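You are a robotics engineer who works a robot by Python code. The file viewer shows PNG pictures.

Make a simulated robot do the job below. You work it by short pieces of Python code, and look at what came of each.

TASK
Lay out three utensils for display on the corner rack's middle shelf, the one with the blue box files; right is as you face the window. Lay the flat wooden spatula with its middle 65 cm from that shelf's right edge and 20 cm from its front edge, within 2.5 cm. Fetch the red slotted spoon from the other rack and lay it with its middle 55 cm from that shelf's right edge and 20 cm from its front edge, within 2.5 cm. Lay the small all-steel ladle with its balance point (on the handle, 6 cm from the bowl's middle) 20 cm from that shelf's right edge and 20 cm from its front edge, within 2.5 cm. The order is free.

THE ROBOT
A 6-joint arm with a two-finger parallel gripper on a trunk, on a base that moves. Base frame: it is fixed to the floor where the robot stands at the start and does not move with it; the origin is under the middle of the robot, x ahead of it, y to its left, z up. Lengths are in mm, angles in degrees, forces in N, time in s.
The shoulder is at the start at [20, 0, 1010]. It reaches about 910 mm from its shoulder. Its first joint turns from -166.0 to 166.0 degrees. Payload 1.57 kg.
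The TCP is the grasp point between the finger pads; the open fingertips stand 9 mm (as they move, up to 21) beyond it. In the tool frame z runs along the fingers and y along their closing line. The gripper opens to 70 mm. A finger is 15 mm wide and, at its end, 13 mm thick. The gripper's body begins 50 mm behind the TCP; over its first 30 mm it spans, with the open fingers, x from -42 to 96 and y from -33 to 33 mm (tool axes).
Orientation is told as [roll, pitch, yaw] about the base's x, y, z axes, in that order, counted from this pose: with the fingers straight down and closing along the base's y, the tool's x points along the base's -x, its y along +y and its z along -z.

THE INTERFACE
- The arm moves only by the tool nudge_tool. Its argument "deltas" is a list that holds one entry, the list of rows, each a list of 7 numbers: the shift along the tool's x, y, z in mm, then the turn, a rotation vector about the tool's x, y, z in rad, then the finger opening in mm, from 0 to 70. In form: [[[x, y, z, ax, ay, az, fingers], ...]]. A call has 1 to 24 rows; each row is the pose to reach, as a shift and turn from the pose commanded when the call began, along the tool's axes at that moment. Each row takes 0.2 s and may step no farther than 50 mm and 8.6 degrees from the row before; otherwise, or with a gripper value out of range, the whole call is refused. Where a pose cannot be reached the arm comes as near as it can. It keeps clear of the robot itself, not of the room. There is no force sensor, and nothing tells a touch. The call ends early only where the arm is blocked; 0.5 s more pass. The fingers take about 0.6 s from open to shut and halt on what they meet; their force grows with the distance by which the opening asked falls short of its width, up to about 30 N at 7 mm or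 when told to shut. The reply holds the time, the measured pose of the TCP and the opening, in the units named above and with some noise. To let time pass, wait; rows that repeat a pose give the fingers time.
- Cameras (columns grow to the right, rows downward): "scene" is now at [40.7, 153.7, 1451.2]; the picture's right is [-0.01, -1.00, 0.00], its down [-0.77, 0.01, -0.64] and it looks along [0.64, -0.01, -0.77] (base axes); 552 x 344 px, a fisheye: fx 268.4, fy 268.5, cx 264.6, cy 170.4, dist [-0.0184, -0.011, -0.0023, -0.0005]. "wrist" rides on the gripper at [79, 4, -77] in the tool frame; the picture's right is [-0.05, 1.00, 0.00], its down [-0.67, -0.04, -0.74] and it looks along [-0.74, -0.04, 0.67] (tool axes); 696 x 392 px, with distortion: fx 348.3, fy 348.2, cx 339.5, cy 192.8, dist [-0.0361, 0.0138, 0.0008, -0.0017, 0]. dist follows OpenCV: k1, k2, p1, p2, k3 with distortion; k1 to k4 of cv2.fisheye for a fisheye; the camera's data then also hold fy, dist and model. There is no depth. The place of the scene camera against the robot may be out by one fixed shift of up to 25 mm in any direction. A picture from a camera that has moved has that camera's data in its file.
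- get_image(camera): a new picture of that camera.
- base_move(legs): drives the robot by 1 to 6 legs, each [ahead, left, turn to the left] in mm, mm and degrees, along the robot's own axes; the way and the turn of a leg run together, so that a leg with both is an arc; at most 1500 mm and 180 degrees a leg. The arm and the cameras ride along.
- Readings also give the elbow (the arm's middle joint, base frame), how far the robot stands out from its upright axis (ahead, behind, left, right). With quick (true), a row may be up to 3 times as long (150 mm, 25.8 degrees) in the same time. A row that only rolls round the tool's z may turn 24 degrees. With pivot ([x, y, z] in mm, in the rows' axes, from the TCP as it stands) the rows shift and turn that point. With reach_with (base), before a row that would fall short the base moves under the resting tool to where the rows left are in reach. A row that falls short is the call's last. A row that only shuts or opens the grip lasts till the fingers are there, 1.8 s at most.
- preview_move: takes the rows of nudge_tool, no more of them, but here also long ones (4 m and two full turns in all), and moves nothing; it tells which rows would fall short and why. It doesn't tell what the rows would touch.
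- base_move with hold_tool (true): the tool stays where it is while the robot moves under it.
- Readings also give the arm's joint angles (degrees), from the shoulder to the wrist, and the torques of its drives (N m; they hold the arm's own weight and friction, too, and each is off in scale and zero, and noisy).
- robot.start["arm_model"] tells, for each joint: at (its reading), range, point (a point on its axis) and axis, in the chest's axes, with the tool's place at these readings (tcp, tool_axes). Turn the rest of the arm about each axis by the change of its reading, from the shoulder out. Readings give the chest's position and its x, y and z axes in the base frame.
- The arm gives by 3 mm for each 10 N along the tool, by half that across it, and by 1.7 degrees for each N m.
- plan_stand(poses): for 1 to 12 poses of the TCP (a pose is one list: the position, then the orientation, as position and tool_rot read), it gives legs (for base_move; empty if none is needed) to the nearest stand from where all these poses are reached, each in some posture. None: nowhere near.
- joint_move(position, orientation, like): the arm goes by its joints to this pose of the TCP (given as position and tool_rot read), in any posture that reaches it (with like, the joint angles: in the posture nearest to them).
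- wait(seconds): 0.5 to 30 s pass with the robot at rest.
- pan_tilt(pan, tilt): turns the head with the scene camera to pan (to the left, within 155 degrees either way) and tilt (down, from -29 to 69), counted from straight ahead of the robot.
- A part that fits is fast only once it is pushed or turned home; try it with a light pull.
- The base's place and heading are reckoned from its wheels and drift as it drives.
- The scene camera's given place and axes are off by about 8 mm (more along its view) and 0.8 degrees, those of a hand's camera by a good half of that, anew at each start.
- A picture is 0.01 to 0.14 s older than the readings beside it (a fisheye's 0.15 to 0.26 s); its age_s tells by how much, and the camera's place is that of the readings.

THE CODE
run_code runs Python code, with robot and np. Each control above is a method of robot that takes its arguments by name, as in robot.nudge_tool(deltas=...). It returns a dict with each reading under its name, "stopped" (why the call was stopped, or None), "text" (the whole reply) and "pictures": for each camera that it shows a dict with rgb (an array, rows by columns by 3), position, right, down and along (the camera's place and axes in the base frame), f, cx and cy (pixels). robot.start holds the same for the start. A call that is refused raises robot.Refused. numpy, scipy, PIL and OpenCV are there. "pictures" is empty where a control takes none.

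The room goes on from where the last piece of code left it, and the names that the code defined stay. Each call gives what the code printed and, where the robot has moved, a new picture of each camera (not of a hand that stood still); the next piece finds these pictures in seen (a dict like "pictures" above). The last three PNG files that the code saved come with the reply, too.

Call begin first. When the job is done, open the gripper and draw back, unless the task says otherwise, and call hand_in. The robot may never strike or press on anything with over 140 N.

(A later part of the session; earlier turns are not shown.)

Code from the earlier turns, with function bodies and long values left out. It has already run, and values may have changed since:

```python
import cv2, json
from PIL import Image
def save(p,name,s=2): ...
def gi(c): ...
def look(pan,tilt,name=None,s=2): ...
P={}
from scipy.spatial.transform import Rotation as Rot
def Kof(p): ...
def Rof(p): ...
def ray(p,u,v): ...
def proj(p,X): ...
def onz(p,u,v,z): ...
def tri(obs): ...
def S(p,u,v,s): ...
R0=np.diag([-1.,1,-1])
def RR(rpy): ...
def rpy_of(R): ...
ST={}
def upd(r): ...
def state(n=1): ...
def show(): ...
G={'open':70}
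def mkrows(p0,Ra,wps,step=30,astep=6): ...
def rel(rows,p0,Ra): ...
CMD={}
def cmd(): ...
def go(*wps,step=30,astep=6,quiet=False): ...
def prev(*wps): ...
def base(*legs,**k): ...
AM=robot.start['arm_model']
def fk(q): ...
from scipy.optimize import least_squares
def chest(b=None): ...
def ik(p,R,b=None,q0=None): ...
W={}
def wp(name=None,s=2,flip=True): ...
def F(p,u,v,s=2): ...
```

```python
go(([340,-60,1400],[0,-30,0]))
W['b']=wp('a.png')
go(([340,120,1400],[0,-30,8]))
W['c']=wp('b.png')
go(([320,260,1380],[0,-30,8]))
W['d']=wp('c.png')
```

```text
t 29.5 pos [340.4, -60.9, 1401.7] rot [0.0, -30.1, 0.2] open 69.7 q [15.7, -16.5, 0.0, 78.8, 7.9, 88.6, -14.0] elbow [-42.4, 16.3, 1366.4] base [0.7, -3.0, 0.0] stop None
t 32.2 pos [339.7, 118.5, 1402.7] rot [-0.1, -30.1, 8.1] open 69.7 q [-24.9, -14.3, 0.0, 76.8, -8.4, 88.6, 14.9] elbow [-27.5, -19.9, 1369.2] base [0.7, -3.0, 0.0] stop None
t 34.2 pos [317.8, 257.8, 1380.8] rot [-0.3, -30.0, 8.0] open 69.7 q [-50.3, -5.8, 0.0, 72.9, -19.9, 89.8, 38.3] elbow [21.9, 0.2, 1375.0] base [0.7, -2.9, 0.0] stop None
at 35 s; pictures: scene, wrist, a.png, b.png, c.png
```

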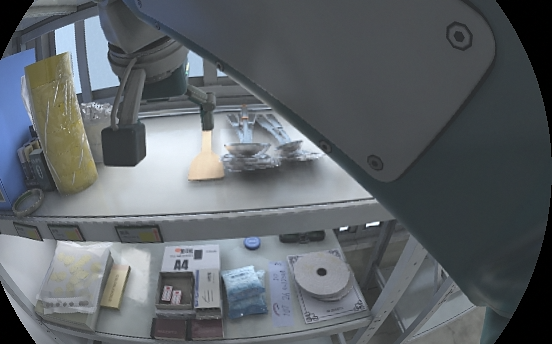

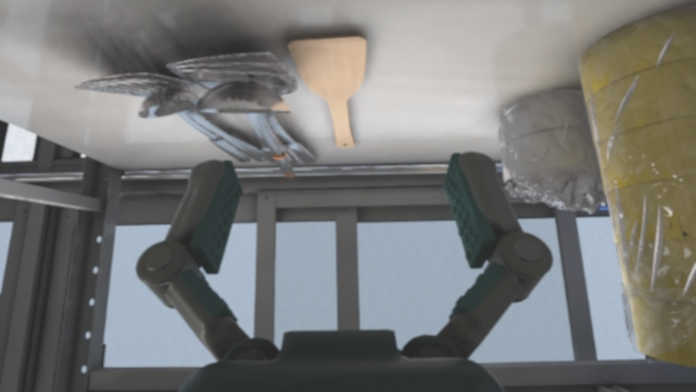

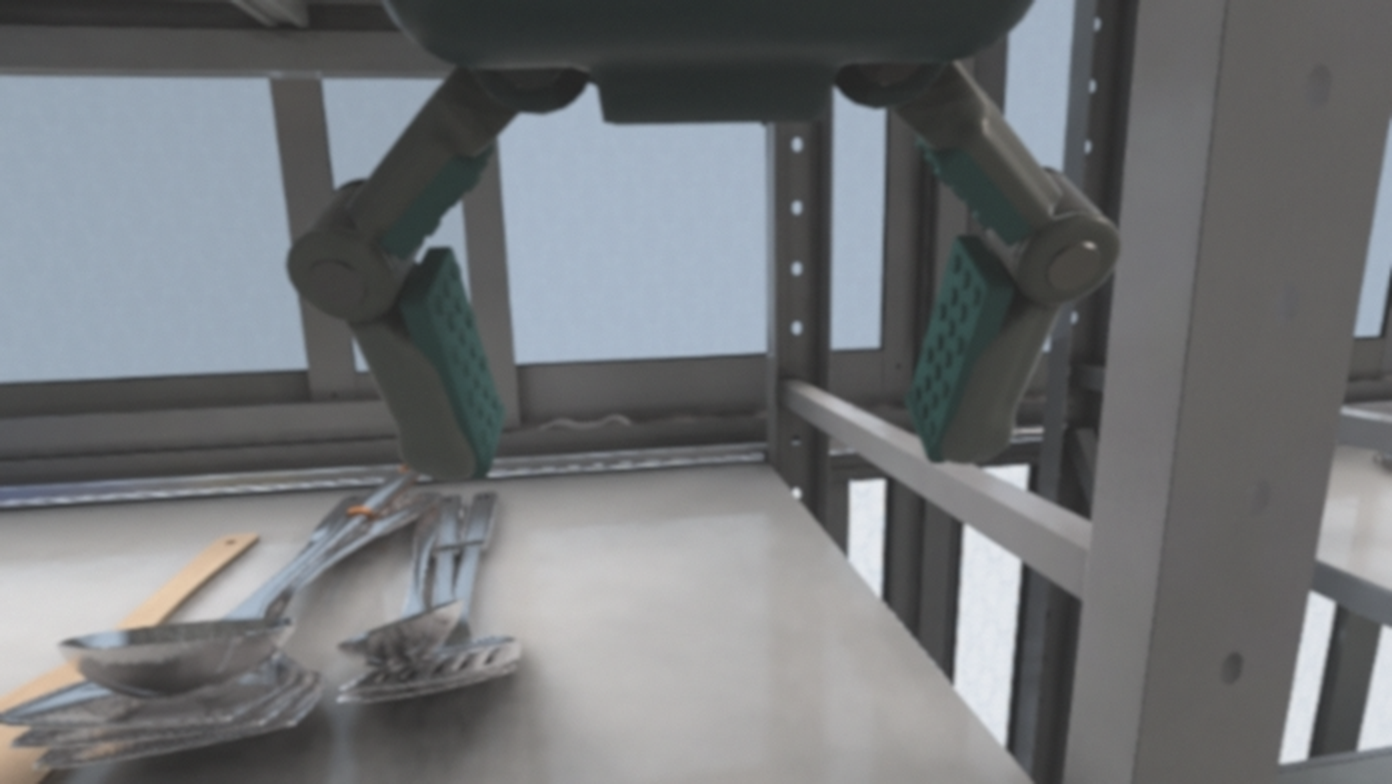

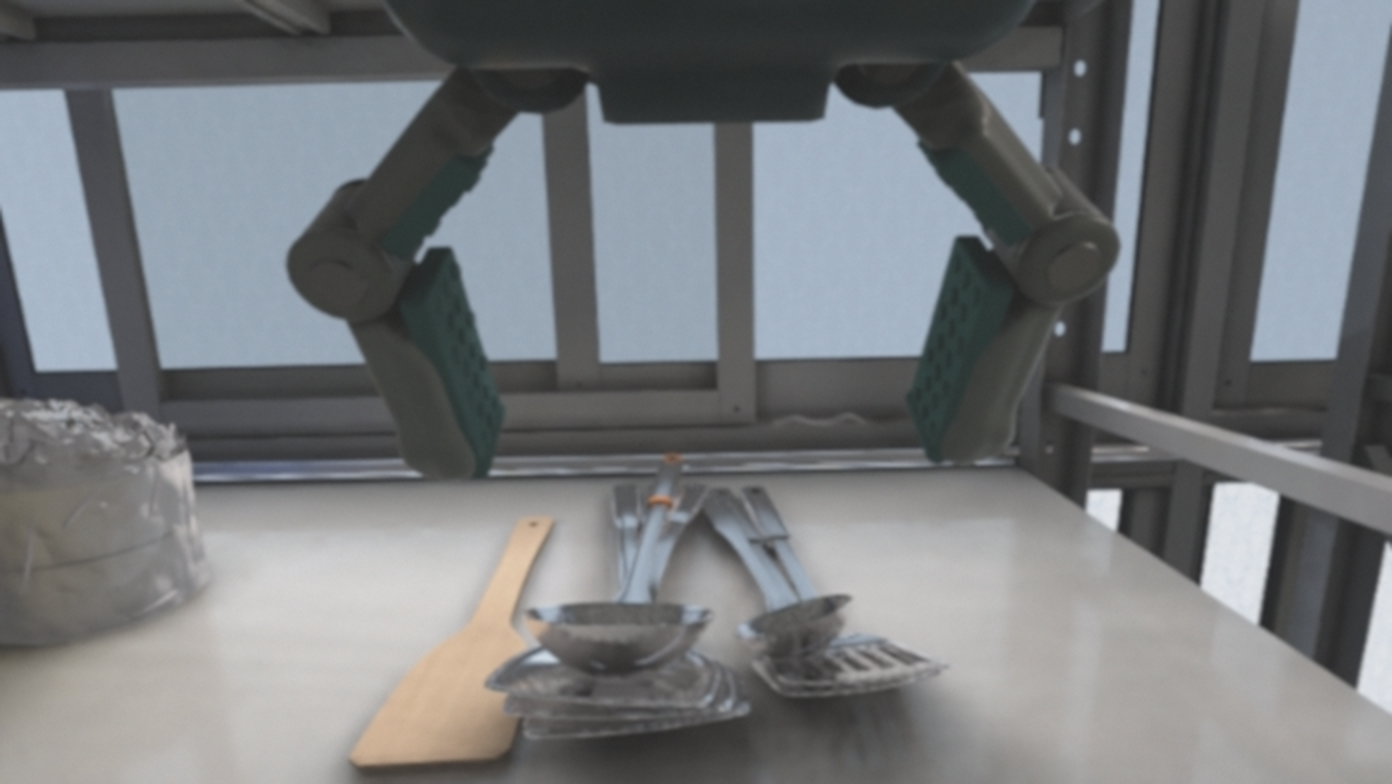

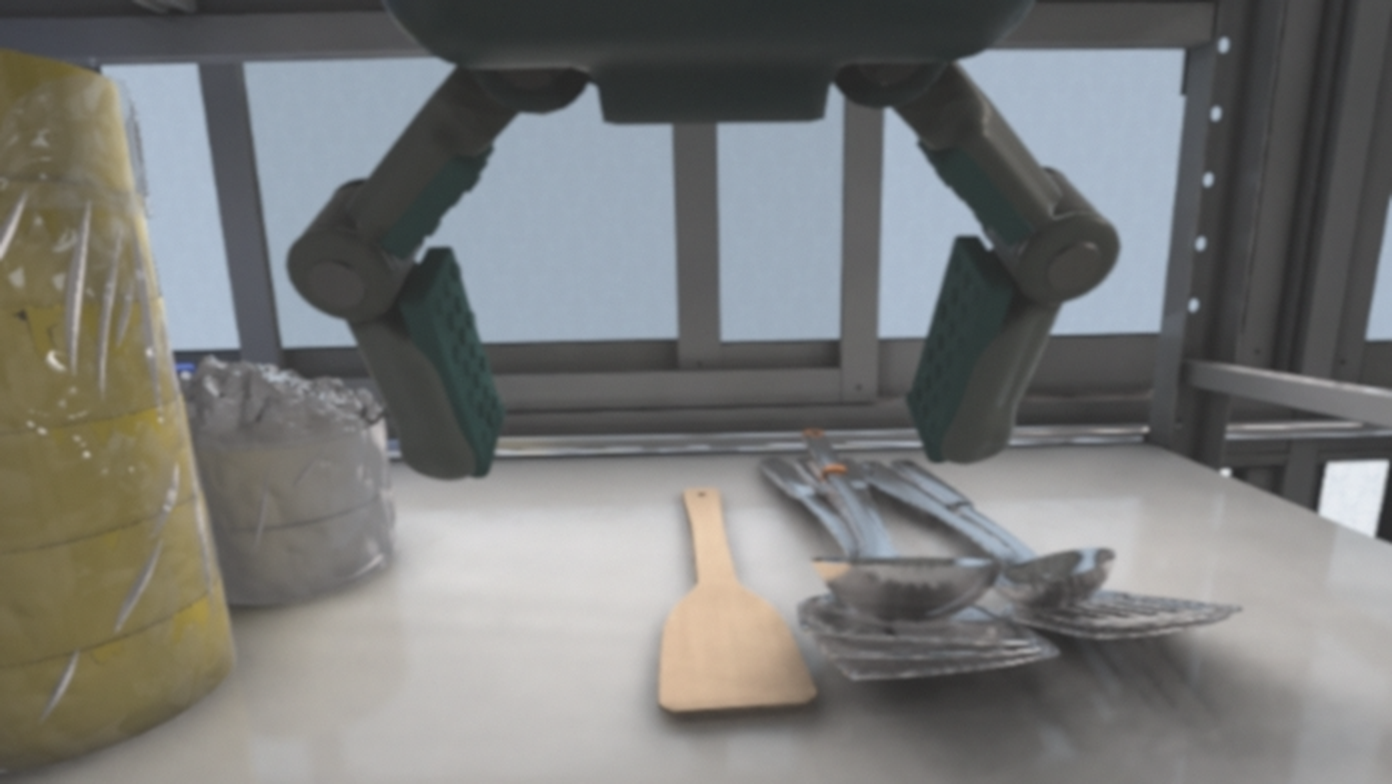

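```python
def T(name,*o):
    X,e=tri([F(W[k],u,v) for k,u,v in o]); print(name,X,[list(map(float,x)) for x in e]); return X
T('hole',('a',289,134),('b',231,542),('c',533,523),('d',702,494))
T('BR',('b',768,461),('c',1018,465),('d',1147,442))
T('spFL',('a',93,348),('c',350,760),('d',660,707))
T('orange end',('c',672,458),('d',814,433))
T('orange ring',('a',415,101),('b',362,511),('c',660,501),('d',833,470))
T('turner tip R',('a',634,233),('c',947,667),('d',1243,608))
T('ladle rim R',('a',566,184),('b',459,602),('c',851,597),('d',1114,552))
T('ladle rim L',('a',462,222),('b',339,647),('c',738,631))
T('big rim L',('a',223,209),('b',59,643),('c',526,611),('d',812,560))
T('hnd R end',('b',486,494),('c',755,488),('d',903,461))
T('bolt on window',('c',737,409),('d',858,387))
for k in 'abcd': print(W[k]['position'])
```

```text
hole [ 758.2  310.6 1213. ] [[1.2, 0.1], [-0.5, -0.5], [-0.9, -0.2], [0.2, 0.6]]
BR [ 959.1 -142.8 1201.9] [[0.1, -0.2], [-0.2, -0.2], [0.2, 0.4]]
spFL [ 485.4  300.8 1209.2] [[1.4, -0.7], [-1.9, -0.0], [0.5, 0.8]]
orange end [ 877.9  212.3 1233.3] [[-0.0, -0.2], [0.0, 0.2]]
orange ring [ 757.4  203.4 1235. ] [[0.1, -0.4], [0.1, -0.8], [-0.4, 0.4], [0.2, 0.7]]
turner tip R [ 531.2   28.7 1238.6] [[1.1, -0.9], [-2.2, 0.9], [1.1, 0.0]]
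ladle rim R [ 576.2   68.5 1248. ] [[1.7, 0.6], [-0.6, -1.3], [-2.0, -0.8], [1.2, 1.4]]
ladle rim L [ 566.9  129.6 1231.3] [[2.3, 0.7], [-1.7, 0.3], [-0.9, -1.1]]
big rim L [ 523.5  229.8 1264.2] [[2.8, 0.4], [-3.9, 0.4], [1.4, -1.0], [-1.2, 0.3]]
hnd R end [ 847.   131.2 1214.7] [[-0.2, -0.5], [0.3, 0.1], [-0.1, 0.4]]
bolt on window [1006.5  156.  1253.2] [[-0.0, -0.0], [0.0, 0.0]]
[ 199.4    4.7 1418.7]
[ 232.3  -56.5 1429. ]
[ 232.4  108.2 1430. ]
[ 211.9  246.5 1409.1]
at 35 s; pictures: none, as the robot has not moved
```

```python
CAL=[]
def cap(name=None):
    p0,Ra=state(2); p=gi('wrist'); r=ST
    p['tp'],p['tR']=p0,Ra
    if name:
        im=Image.fromarray(p['rgb'][::-1,::-1].copy()); im.resize((im.width*2,im.height*2),Image.LANCZOS).save(name)
    return p
poses=[([310,200,1330],[0,-12,8]),([310,200,1280],[0,-15,-20]),([310,120,1330],[15,-12,8]),([320,50,1330],[0,-15,30]),([320,0,1330],[-15,-15,8]),([330,-60,1330],[0,-12,8]),([330,-60,1380],[0,-10,25]),([320,50,1290],[0,-20,-15]),([310,50,1200],[0,-5,8]),([300,130,1150],[10,0,-10]),([300,20,1120],[-10,-10,30]),([300,60,1330],[0,0,8])]
for w in poses: print(w,ik(*w)[:2])
for i,w in enumerate(poses):
    if not go(w,quiet=True): break
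    CAL.append(cap({0:'a.png',5:'b.png',11:'c.png'}.get(i)))
show()
```

```text
([310, 200, 1330], [0, -12, 8]) (array([-37.5,  -8.1,   0. ,  80.7,  -5.9,  96.9,  28.3]), 0.0)
([310, 200, 1280], [0, -15, -20]) (array([-41.5,  -9.6,   0. ,  90.9, -13.1,  91.3,  60.3]), 0.0)
([310, 120, 1330], [15, -12, 8]) (array([-13.9, -16.1,   0. ,  88.9,  13.8,  93.6,   6.8]), 0.0)
([320, 50, 1330], [0, -15, 30]) (array([ -5.2, -17. ,   0. ,  88.9,   6.3,  94.4, -23.5]), 0.0)
([320, 0, 1330], [-15, -15, 8]) (array([ -9.4, -18.8,   0. ,  91.4, -15.3,  92.7,   0.6]), 0.0)
([330, -60, 1330], [0, -12, 8]) (array([ 14. , -13.8,   0. ,  85.9,   4.5,  96.7, -21. ]), 0.0)
([330, -60, 1380], [0, -10, 25]) (array([ 15.2,  -8. ,   0. ,  71.4,   6.9, 108.8, -37.5]), 0.0)
([320, 50, 1290], [0, -20, -15]) (array([-15.4, -21.5,   0. ,  99.9, -10. ,  84.2,  29.9]), 0.0)
([310, 50, 1200], [0, -5, 8]) (array([ -9.5, -18.9,   0. , 110.9,  -0.1,  83. ,   1.6]), 0.0)
([300, 130, 1150], [10, 0, -10]) (array([-19.2, -16.7,   0. , 117.5,   9.1,  74.5,  27.2]), 0.0)
([300, 20, 1120], [-10, -10, 30]) (array([ -7.5, -25.1,   0. , 128.9,  -6. ,  63.3, -19.5]), 0.0)
([300, 60, 1330], [0, 0, 8]) (array([-11.7, -12.5,   0. ,  84. ,   0.1, 108.5,   3.8]), 0.0)
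t 66.1 pos [299.6, 58.0, 1331.4] rot [0.0, -0.2, 7.9] open 69.7 q [-11.6, -12.5, 0.0, 83.4, 0.0, 108.9, 3.7] elbow [-20.1, -9.2, 1370.7] base [0.7, -3.0, 0.0] stop None
at 66 s; pictures: scene, wrist, a.png, b.png, c.png
```

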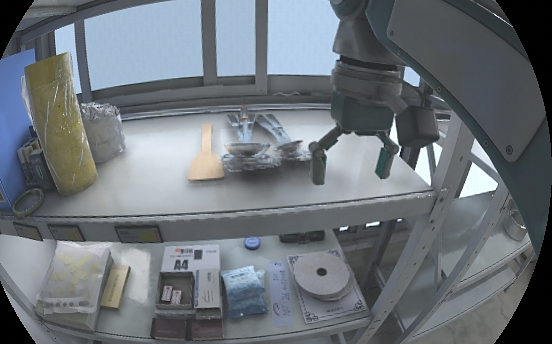

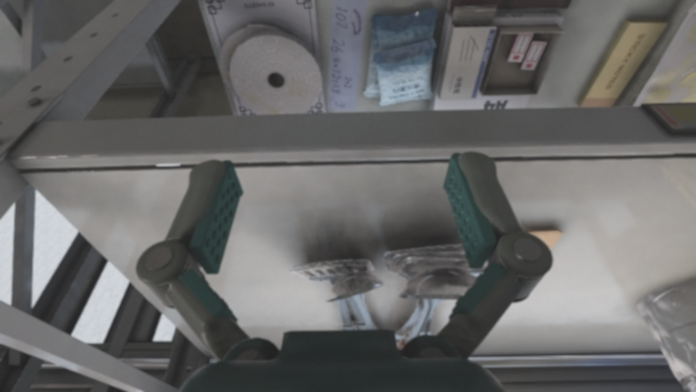

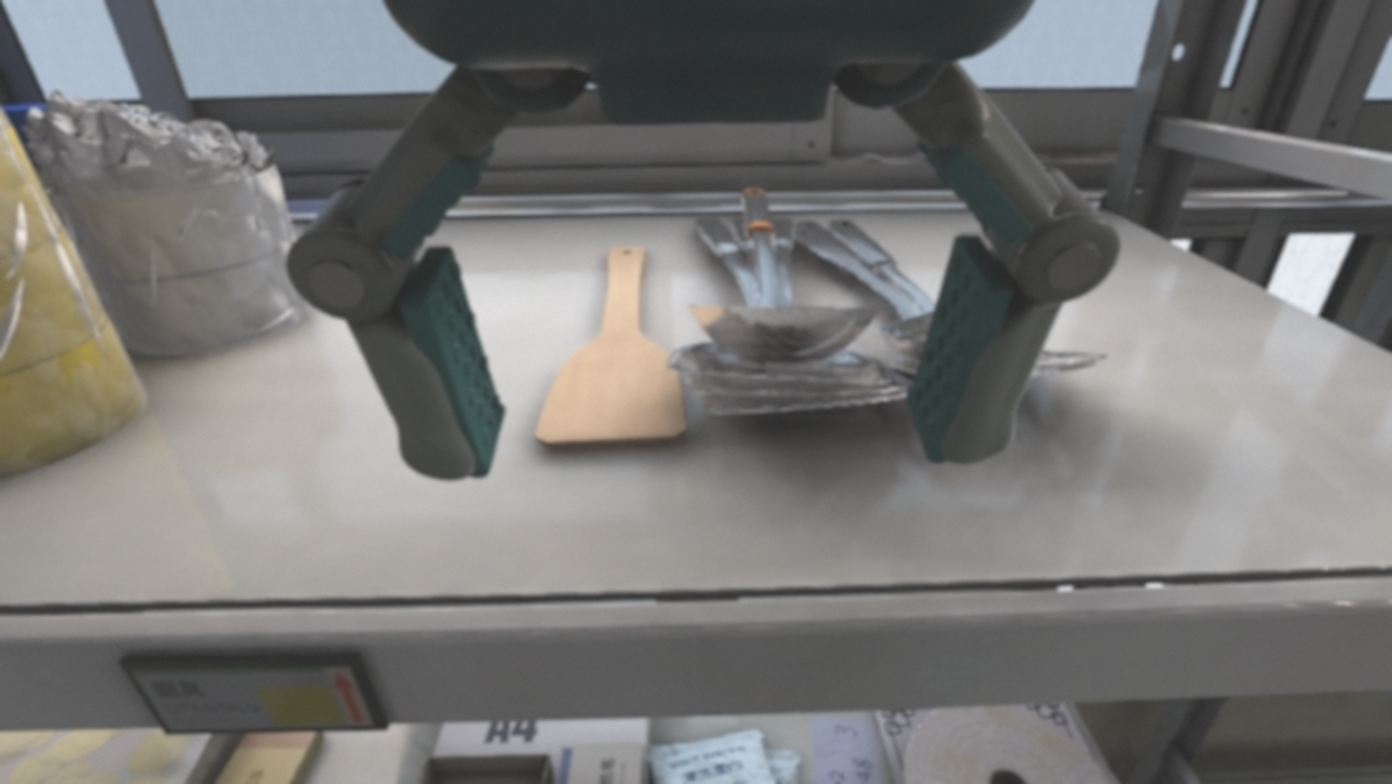

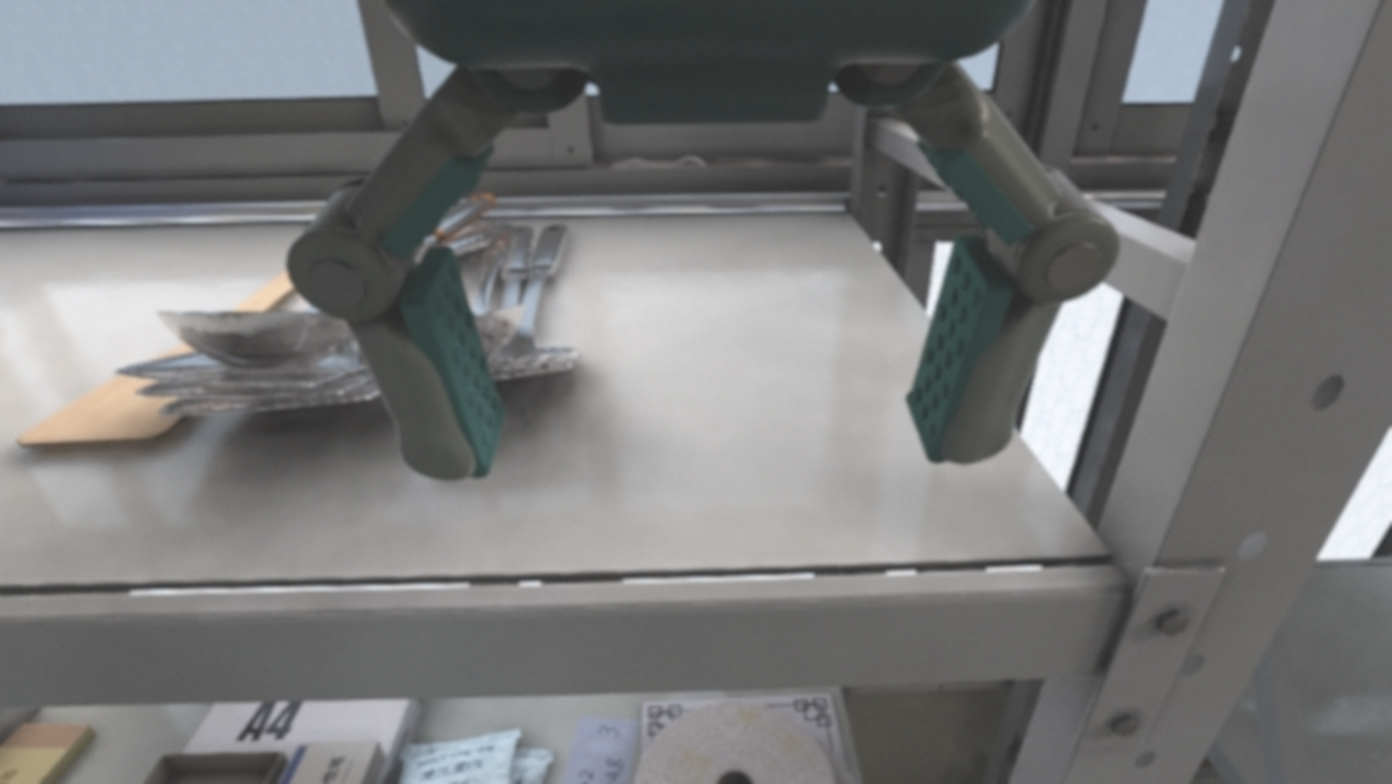

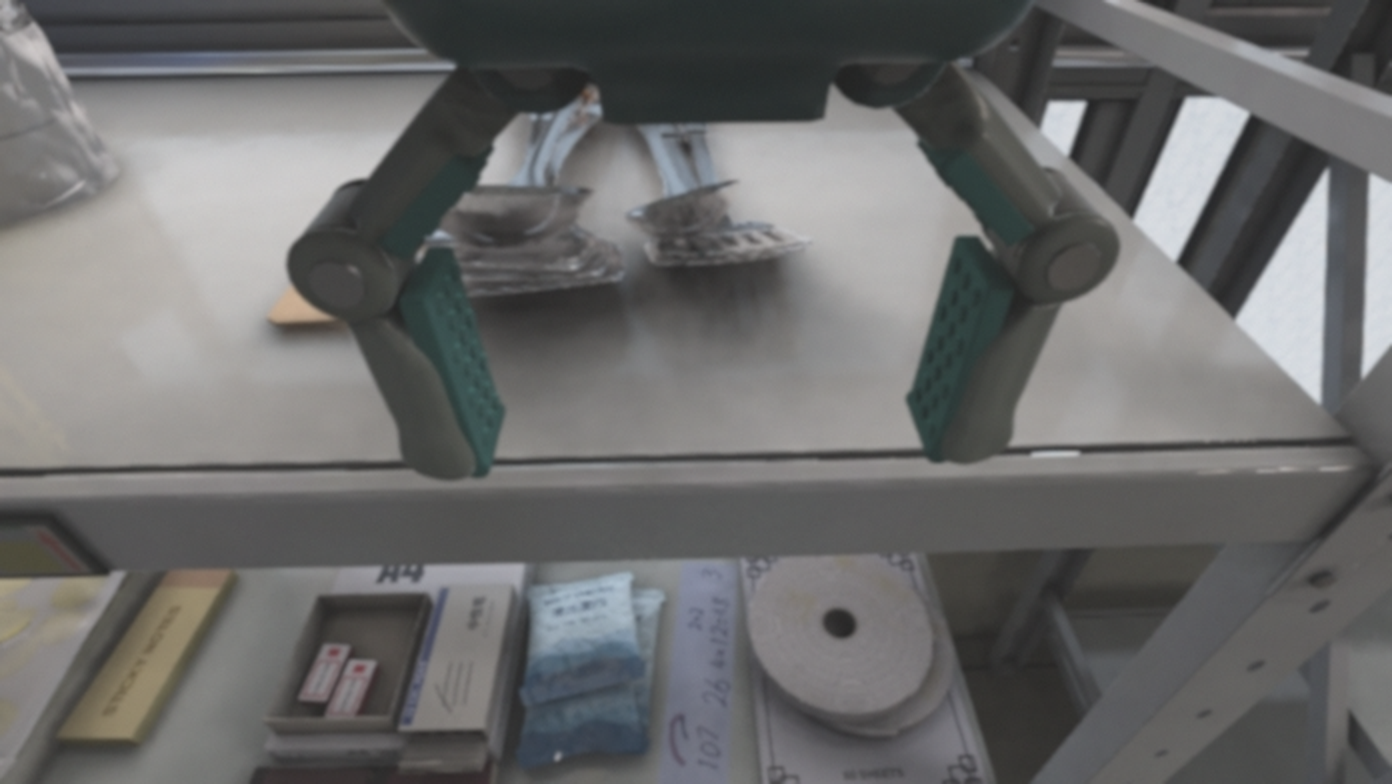

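```python
ALL=CAL+[W[k] for k in 'abcd']+[robot.start['pictures']['wrist']]
mask=np.full((392,696),255,np.uint8)
for poly in [[(165,392),(205,358),(125,275),(135,240),(185,155),(245,152),(248,200),(225,275),(285,325),(400,325),(462,275),(438,190),(448,146),(497,146),(530,225),(560,250),(548,285),(488,358),(520,392)]]:
    cv2.fillPoly(mask,[np.array(poly,np.int32)],0)
sift=cv2.SIFT_create(contrastThreshold=0.012)
FE=[]
for p in ALL:
    g=cv2.cvtColor(p['rgb'],cv2.COLOR_RGB2GRAY)
    k,d=sift.detectAndCompute(g,mask); FE.append((np.array([x.pt for x in k])-0.25,d))
def nrm(p,uv): 
    n=cv2.undistortPoints(uv.reshape(-1,1,2).astype(float),Kof(p),np.array(p['dist'],float))[:,0]; return np.c_[n,np.ones(len(n))]
bf=cv2.BFMatcher();M=[]
def epi(ci,Ri,cj,Rj,a,b):
    da=a@Ri.T;db=b@Rj.T;t=cj-ci
    n1=np.cross(t,da);n2=np.cross(t,db)
    return 348*np.sum(n1*db,1)/np.sqrt(np.sum((n1@Rj)[:,:2]**2,1)+np.sum((n2@Ri)[:,:2]**2,1))
for i in range(len(ALL)):
  for j in range(i):
    m=[a for a,b in bf.knnMatch(FE[i][1],FE[j][1],k=2) if a.distance<.7*b.distance]
    if len(m)<5: continue
    a=nrm(ALL[i],FE[i][0][[x.queryIdx for x in m]]);b=nrm(ALL[j],FE[j][0][[x.trainIdx for x in m]])
    e=epi(ALL[i]['position'],Rof(ALL[i]),ALL[j]['position'],Rof(ALL[j]),a,b);ok=np.abs(e)<5
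    if ok.sum()>4:M.append((i,j,a[ok],b[ok]))
print(len(M),sum(len(m[2]) for m in M))
def corr(p,x):
    R=Rof(p);return p['position']+R@x[:3],R@Rot.from_rotvec(np.radians(x[3:6])).as_matrix()
n=len(ALL)
def res(x):
    C=[]
    for i,p in enumerate(ALL):
        c,R=corr(p,x);y=x[6+6*i:12+6*i];C.append((c+y[:3],Rot.from_rotvec(np.radians(y[3:])).as_matrix()@R))
    e=[epi(*C[i],*C[j],a,b)/0.7 for i,j,a,b in M]
    return np.r_[np.concatenate(e),x[:3]/4,x[3:6]/.45,(x[6:].reshape(-1,6)/[.4,.4,.4,.07,.07,.07]).ravel()]
print(np.median(np.abs(res(np.zeros(6+6*n)))))
s=least_squares(res,np.zeros(6+6*n),loss='soft_l1',max_nfev=30)
np.set_printoptions(precision=2)
print(s.x[:6],np.median(np.abs(s.fun)),np.sqrt(np.diag(np.linalg.inv(s.jac.T@s.jac)))[:6]);print(s.x[6:].reshape(-1,6))
XC=s.x[:6]
for p in CAL[:4]: print(p['tR'].T@(p['position']-p['tp']))
```

```text
96 3244
0.8786335584930043
[-0.79 -3.25 -0.23  0.02  0.19 -0.28] 0.2958208695311792 [0.97 0.88 0.8  0.09 0.09 0.07]
[[ 0.07  0.03 -0.81  0.06 -0.1   0.03]
 [-0.01  0.3   0.26  0.1   0.    0.09]
 [-0.63  0.01 -0.28  0.06 -0.14 -0.1 ]
 [-1.93 -0.07 -0.04 -0.02 -0.07 -0.01]
 [-0.42  0.23  1.09 -0.02  0.06  0.02]
 [ 0.34  0.1   0.08 -0.02  0.03 -0.12]
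 [ 0.68  0.05 -0.1  -0.09 -0.03 -0.04]
 [ 0.03 -0.14  0.07  0.03 -0.03  0.08]
 [-0.09 -0.13  0.1   0.08 -0.05  0.02]
 [-0.01  0.18  0.06 -0.03 -0.1   0.06]
 [-0.17 -0.15  0.17 -0.05  0.07 -0.03]
 [ 0.11  0.06 -0.07  0.07  0.02 -0.04]
 [ 0.36 -0.19 -0.42 -0.01 -0.05  0.02]
 [ 0.46 -1.09  0.11  0.    0.03 -0.04]
 [ 0.08 -0.14  0.33 -0.11  0.07 -0.02]
 [-0.05 -0.01 -0.57 -0.    0.02  0.04]
 [-0.12  0.43 -0.01 -0.05  0.2  -0.03]]
[ 78.78   4.15 -77.52]
[ 79.49   3.22 -78.11]
[ 79.79   4.65 -76.17]
[ 79.16   4.27 -75.98]
at 66 s; pictures: none, as the robot has not moved
```

```python
MP=np.mean([p['tR'].T@(p['position']-p['tp']) for p in CAL],0)
MR=Rot.from_matrix([p['tR'].T@Rof(p) for p in CAL]).mean().as_matrix()
MPc=MP+MR@XC[:3]; MRc=MR@Rot.from_rotvec(np.radians(XC[3:])).as_matrix()
def fix(p):
    if p.get('fixed'): return p
    p=dict(p);c,R=corr(p,XC)
    if 'tp' in p:
        c2=p['tp']+p['tR']@MPc;R2=p['tR']@MRc
        c=(c+2*c2)/3;R=Rot.from_matrix([R,R2,R2]).mean().as_matrix()
    p['position']=c;p['right'],p['down'],p['along']=R.T;p['fixed']=True;return p
for k in 'abcd':W[k]=fix(W[k])
for i,p in enumerate(CAL):W[i]=fix(p)
def cap(key,name=None,n=2):
    p0,Ra=state(n); p=gi('wrist'); p['tp'],p['tR']=p0,Ra; p=fix(p);W[key]=p
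    if name:
        im=Image.fromarray(p['rgb'][::-1,::-1].copy()); im.resize((im.width*2,im.height*2),Image.LANCZOS).save(name)
    return p
T('hole',('a',289,134),('b',231,542),('c',533,523),('d',702,494),(0,626,252))
T('BR',('b',768,461),('c',1018,465),('d',1147,442),(5,848,210))
T('spFL',('a',93,348),('c',350,760),('d',660,707),(0,536,438),(5,18,441),(11,268,319))
T('FR',('a',1109,374),(5,1113,559),(11,1353,439))
def linefit(obs,x0):
    # line: point (x0,y,z)...
    pass
# front dark line: x = a + b*y, z = c
fo=[('a',30,503),('a',560,440),('a',880,404),('a',1080,378),(0,20,610),(0,400,604),(0,850,591),(0,1350,573),(5,50,591),(5,560,580),(5,1050,562),(11,30,471),(11,600,459),(11,1300,439)]
def f(x):
    o=[]
    for k,u,v in fo:
        X=onz(*F(W[k],u,v),x[2]);o.append(X[0]-x[0]-x[1]*X[1])
    return o
s=least_squares(f,[460,-.14,1203]);print(s.x,np.degrees(np.arctan(-s.x[1])),s.fun)
ro=[('b',800,500),('b',900,625),('b',1030,780),('c',1100,520),('c',1380,705),('d',1380,537),(0,1380,347),(5,900,280),(5,1080,515),(11,1100,195),(11,1300,392),('a',900,158)]
def f2(x):
    o=[]
    for k,u,v in ro:
        X=onz(*F(W[k],u,v),x[2]);o.append(X[1]-x[0]-x[1]*(X[0]-500))
    return o
s2=least_squares(f2,[-200,.14,1203]);print(s2.x,np.degrees(np.arctan(s2.x[1])),s2.fun)
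```

```text
hole [ 755.26  311.86 1209.24] [[0.1, -0.1], [0.2, 0.1], [-0.2, -0.4], [0.7, -0.1], [-0.7, 0.5]]
BR [ 958.09 -140.78 1200.23] [[0.3, 0.4], [-0.1, -0.2], [0.0, -0.0], [-0.2, -0.2]]
spFL [ 481.68  300.01 1206.6 ] [[-0.2, -0.2], [-0.4, -0.5], [0.7, -0.4], [-0.8, -0.1], [-0.1, 0.0], [1.0, 1.0]]
FR [ 447.56 -202.71 1199.83] [[0.9, 0.3], [-0.6, -0.5], [-0.6, -0.1]]
[ 430.42   -0.13 1191.02] 7.190533516946436 [-0.27  0.07 -1.51 -0.27  0.6  -0.52 -0.15 -0.62  0.61  0.05  1.02  0.03
  0.01  0.97]
[-192.4     0.12 1202.22] 6.864639866291545 [-2.11 -0.74 -2.34 -0.46 -1.09 -4.46  2.05 -0.48 -1.8   4.44  2.33  4.67]
at 66 s; pictures: none, as the robot has not moved
```

```python
from PIL import ImageDraw
SH={'o':np.array([446.,-203.]),'a':7.2,'z':1200.}
def s2b(d,l,h=0):
    a=np.radians(SH['a']);return np.array([SH['o'][0]+d*np.cos(a)-l*np.sin(a),SH['o'][1]+d*np.sin(a)+l*np.cos(a),SH['z']+h])
def b2s(X):
    a=np.radians(SH['a']);v=np.array(X[:2])-SH['o'];return np.array([v[0]*np.cos(a)+v[1]*np.sin(a),-v[0]*np.sin(a)+v[1]*np.cos(a),X[2]-SH['z']])
def ortho(p,h=0,dr=(-80,560),lr=(-80,800),sc=1.5,grid=100,marks=()):
    ds=np.arange(dr[1],dr[0],-1/sc);ls=np.arange(lr[1],lr[0],-1/sc);L,D=np.meshgrid(ls,ds)
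    a=np.radians(SH['a']);X=np.stack([SH['o'][0]+D*np.cos(a)-L*np.sin(a),SH['o'][1]+D*np.sin(a)+L*np.cos(a),0*D+SH['z']+h],-1).reshape(-1,3)
    c=(X-p['position'])@Rof(p)
    if p.get('model')=='fisheye': uv=proj(p,X)
    else:
        x=c[:,0]/c[:,2];y=c[:,1]/c[:,2];r2=x*x+y*y;k=p['dist'];f=1+k[0]*r2+k[1]*r2*r2
        uv=np.stack([p['cx']+p['f']*(x*f+2*k[2]*x*y+k[3]*(r2+2*x*x)),p['cy']+p['fy']*(y*f+k[2]*(r2+2*y*y)+2*k[3]*x*y)],1)
    uv[c[:,2]<1]=-100;uv=np.clip(uv,-100,2000).reshape(*D.shape,2).astype(np.float32)
    im=Image.fromarray(cv2.remap(p['rgb'],uv[...,0],uv[...,1],cv2.INTER_CUBIC));d=ImageDraw.Draw(im,'RGBA')
    if grid:
        for g in range(int(np.ceil(dr[0]/grid))*grid,dr[1],grid): y=(dr[1]-g)*sc;d.line([(0,y),(im.width,y)],fill=(255,255,0,90));d.text((2,y),str(g),fill=(255,255,0))
        for g in range(int(np.ceil(lr[0]/grid))*grid,lr[1],grid): x=(lr[1]-g)*sc;d.line([(x,0),(x,im.height)],fill=(255,255,0,90));d.text((x+2,2),str(g),fill=(255,255,0))
    for m in marks:
        x=(lr[1]-m[1])*sc;y=(dr[1]-m[0])*sc;d.ellipse([x-4,y-4,x+4,y+4],outline=(255,0,0))
    return im
ortho(W[0]).save('a.png');ortho(W[5]).save('b.png');ortho(W[11]).save('c.png')
```

```text
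at 66 s; pictures: a.png, b.png, c.png
```

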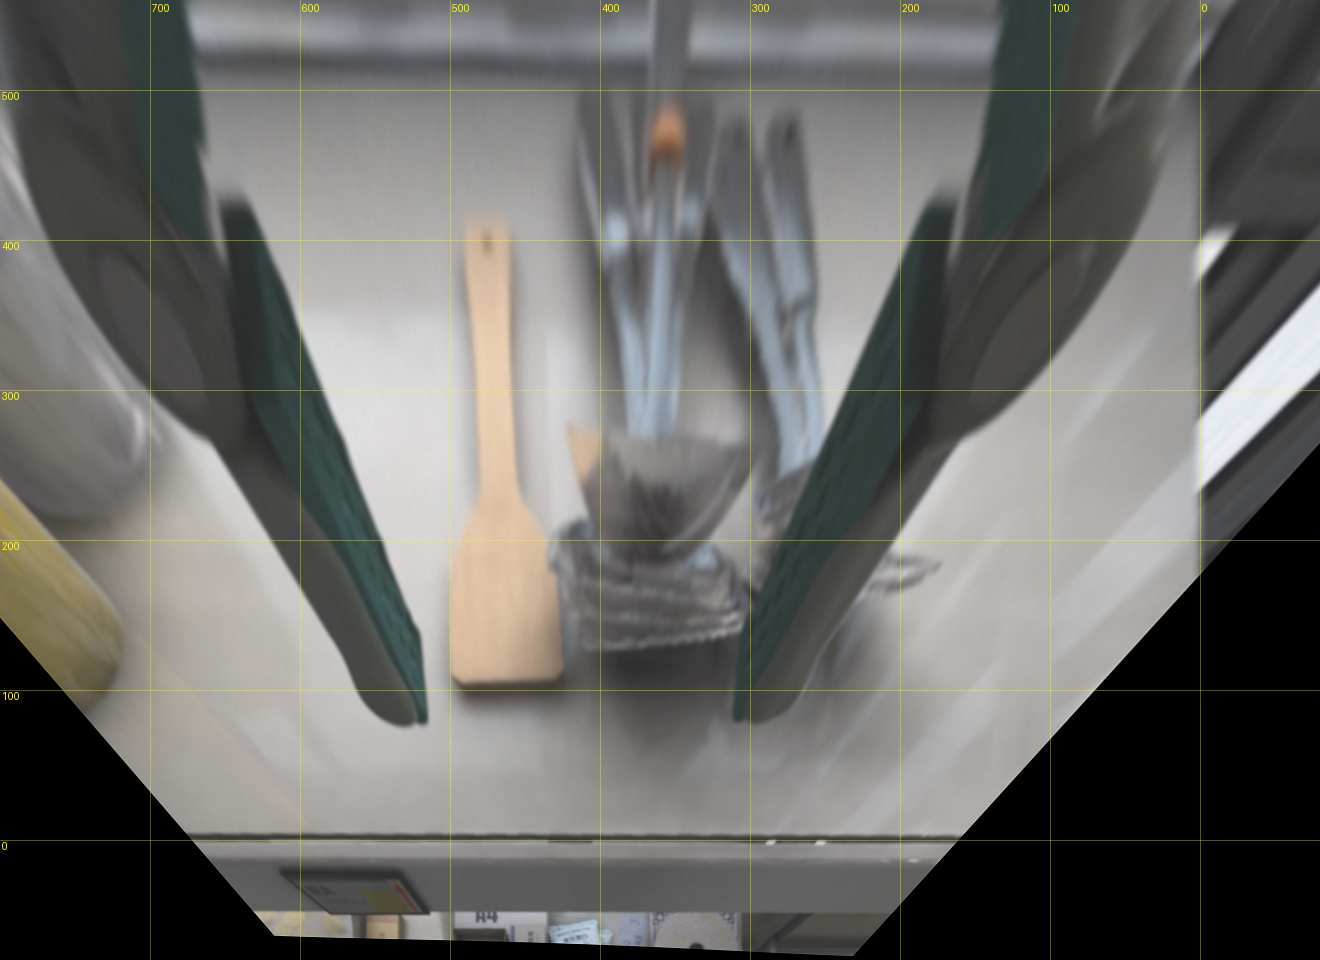

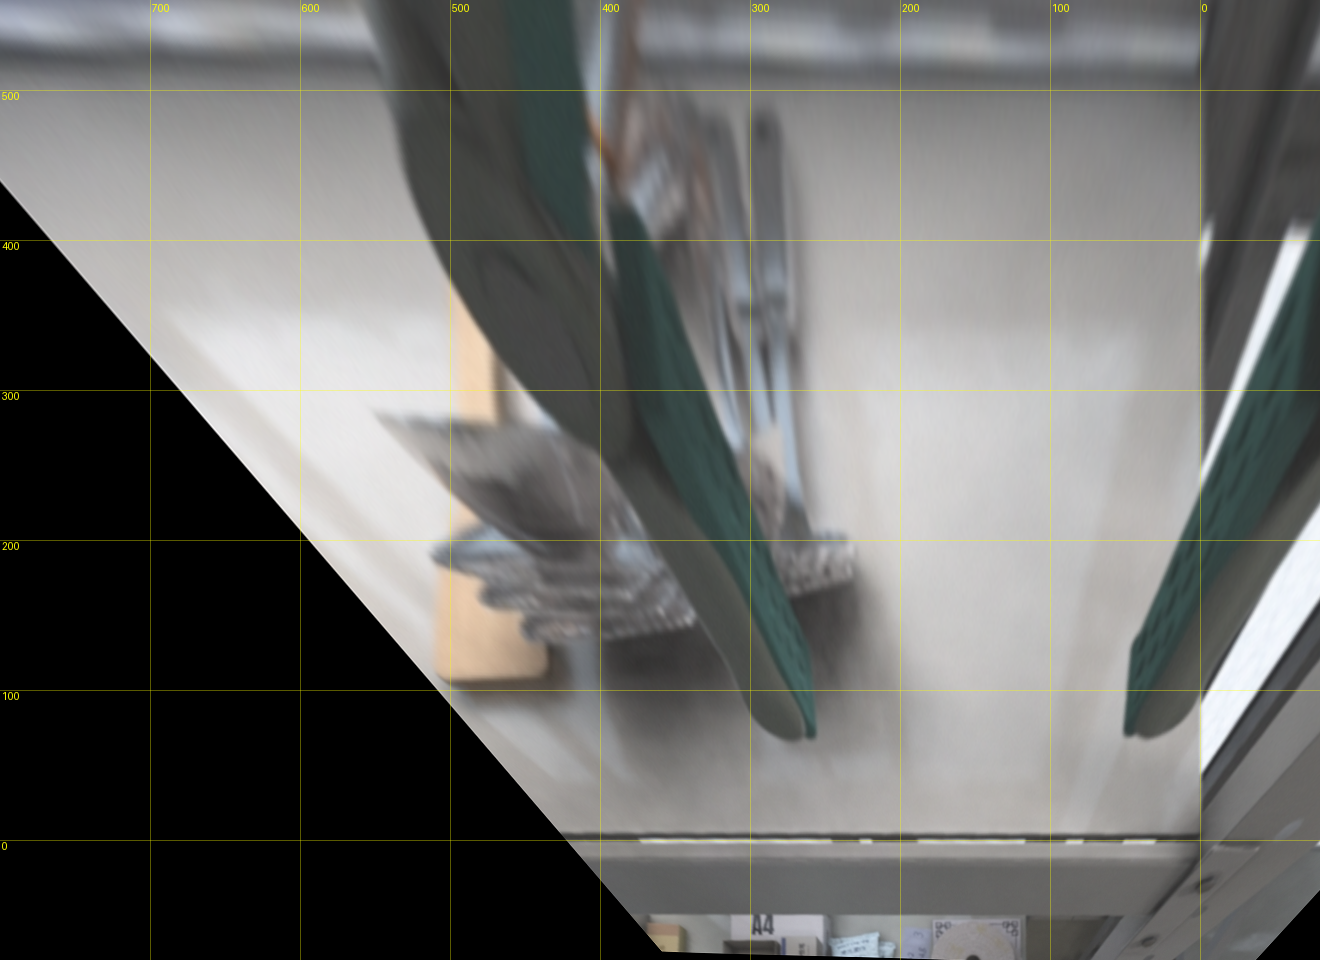

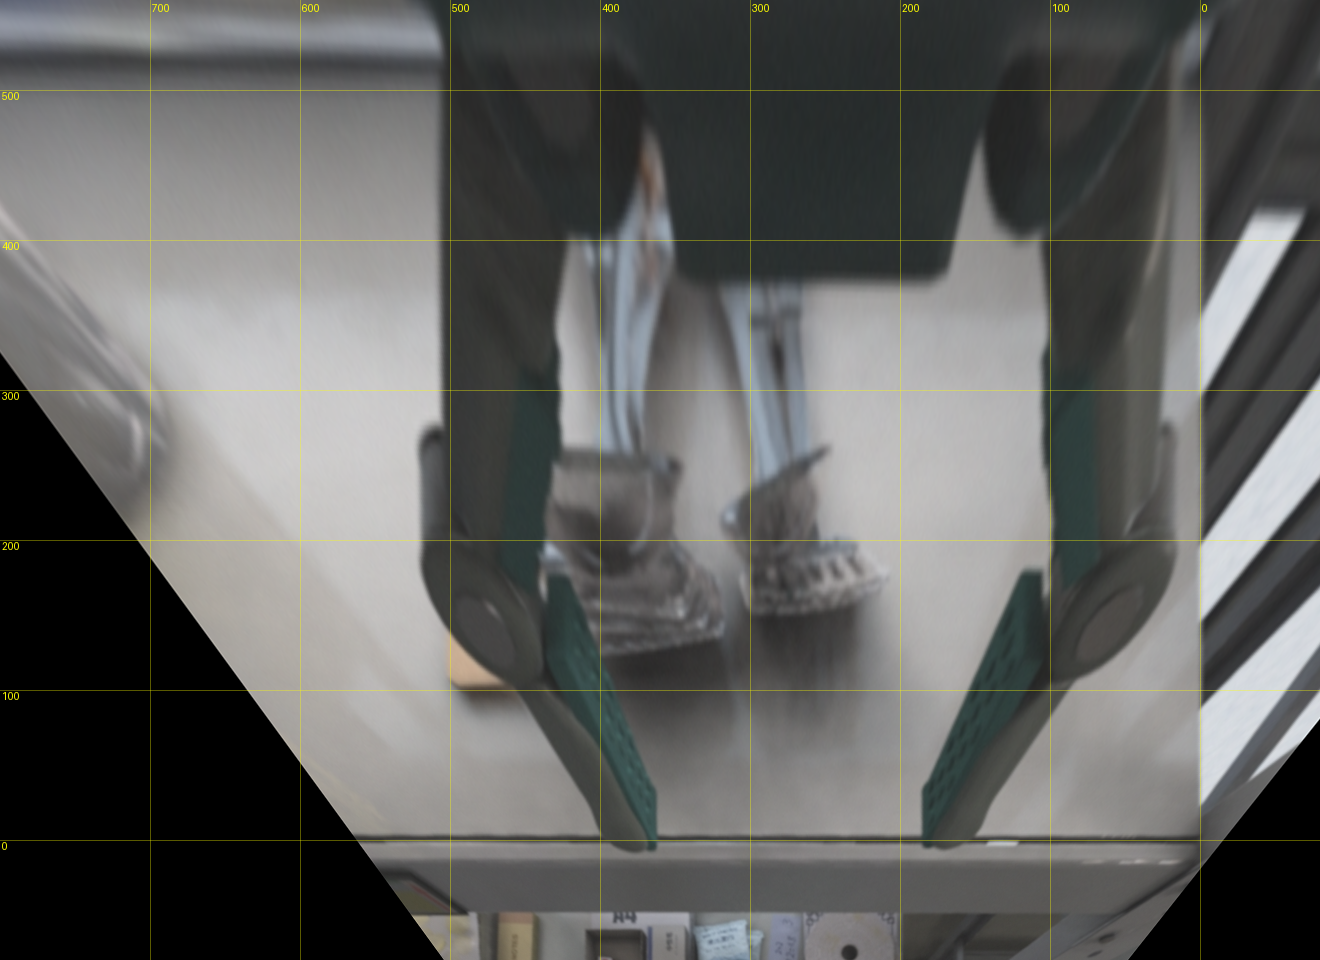

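```python
print(ST['stands out'],b2s([0.7,-3,0]))
go(([260,0,1330],[0,0,0]))
print(ST['stands out'])
P['h']=look(0,66,'a.png',3)
P['i']=look(0,-5,'b.png',3)
```

```text
[345.0, 326.0, 285.0, 285.0] [ -416.72   254.23 -1200.  ]
t 67.1 pos [260.9, -1.2, 1333.6] rot [0.3, -0.2, 0.4] open 69.7 q [0.7, -19.2, 0.0, 88.7, 0.3, 110.1, -0.9] elbow [-63.5, -0.5, 1366.1] base [0.7, -3.0, 0.0] stop None
[326.0, 326.0, 285.0, 285.0]
at 71 s; pictures: scene, wrist, a.png, b.png
```

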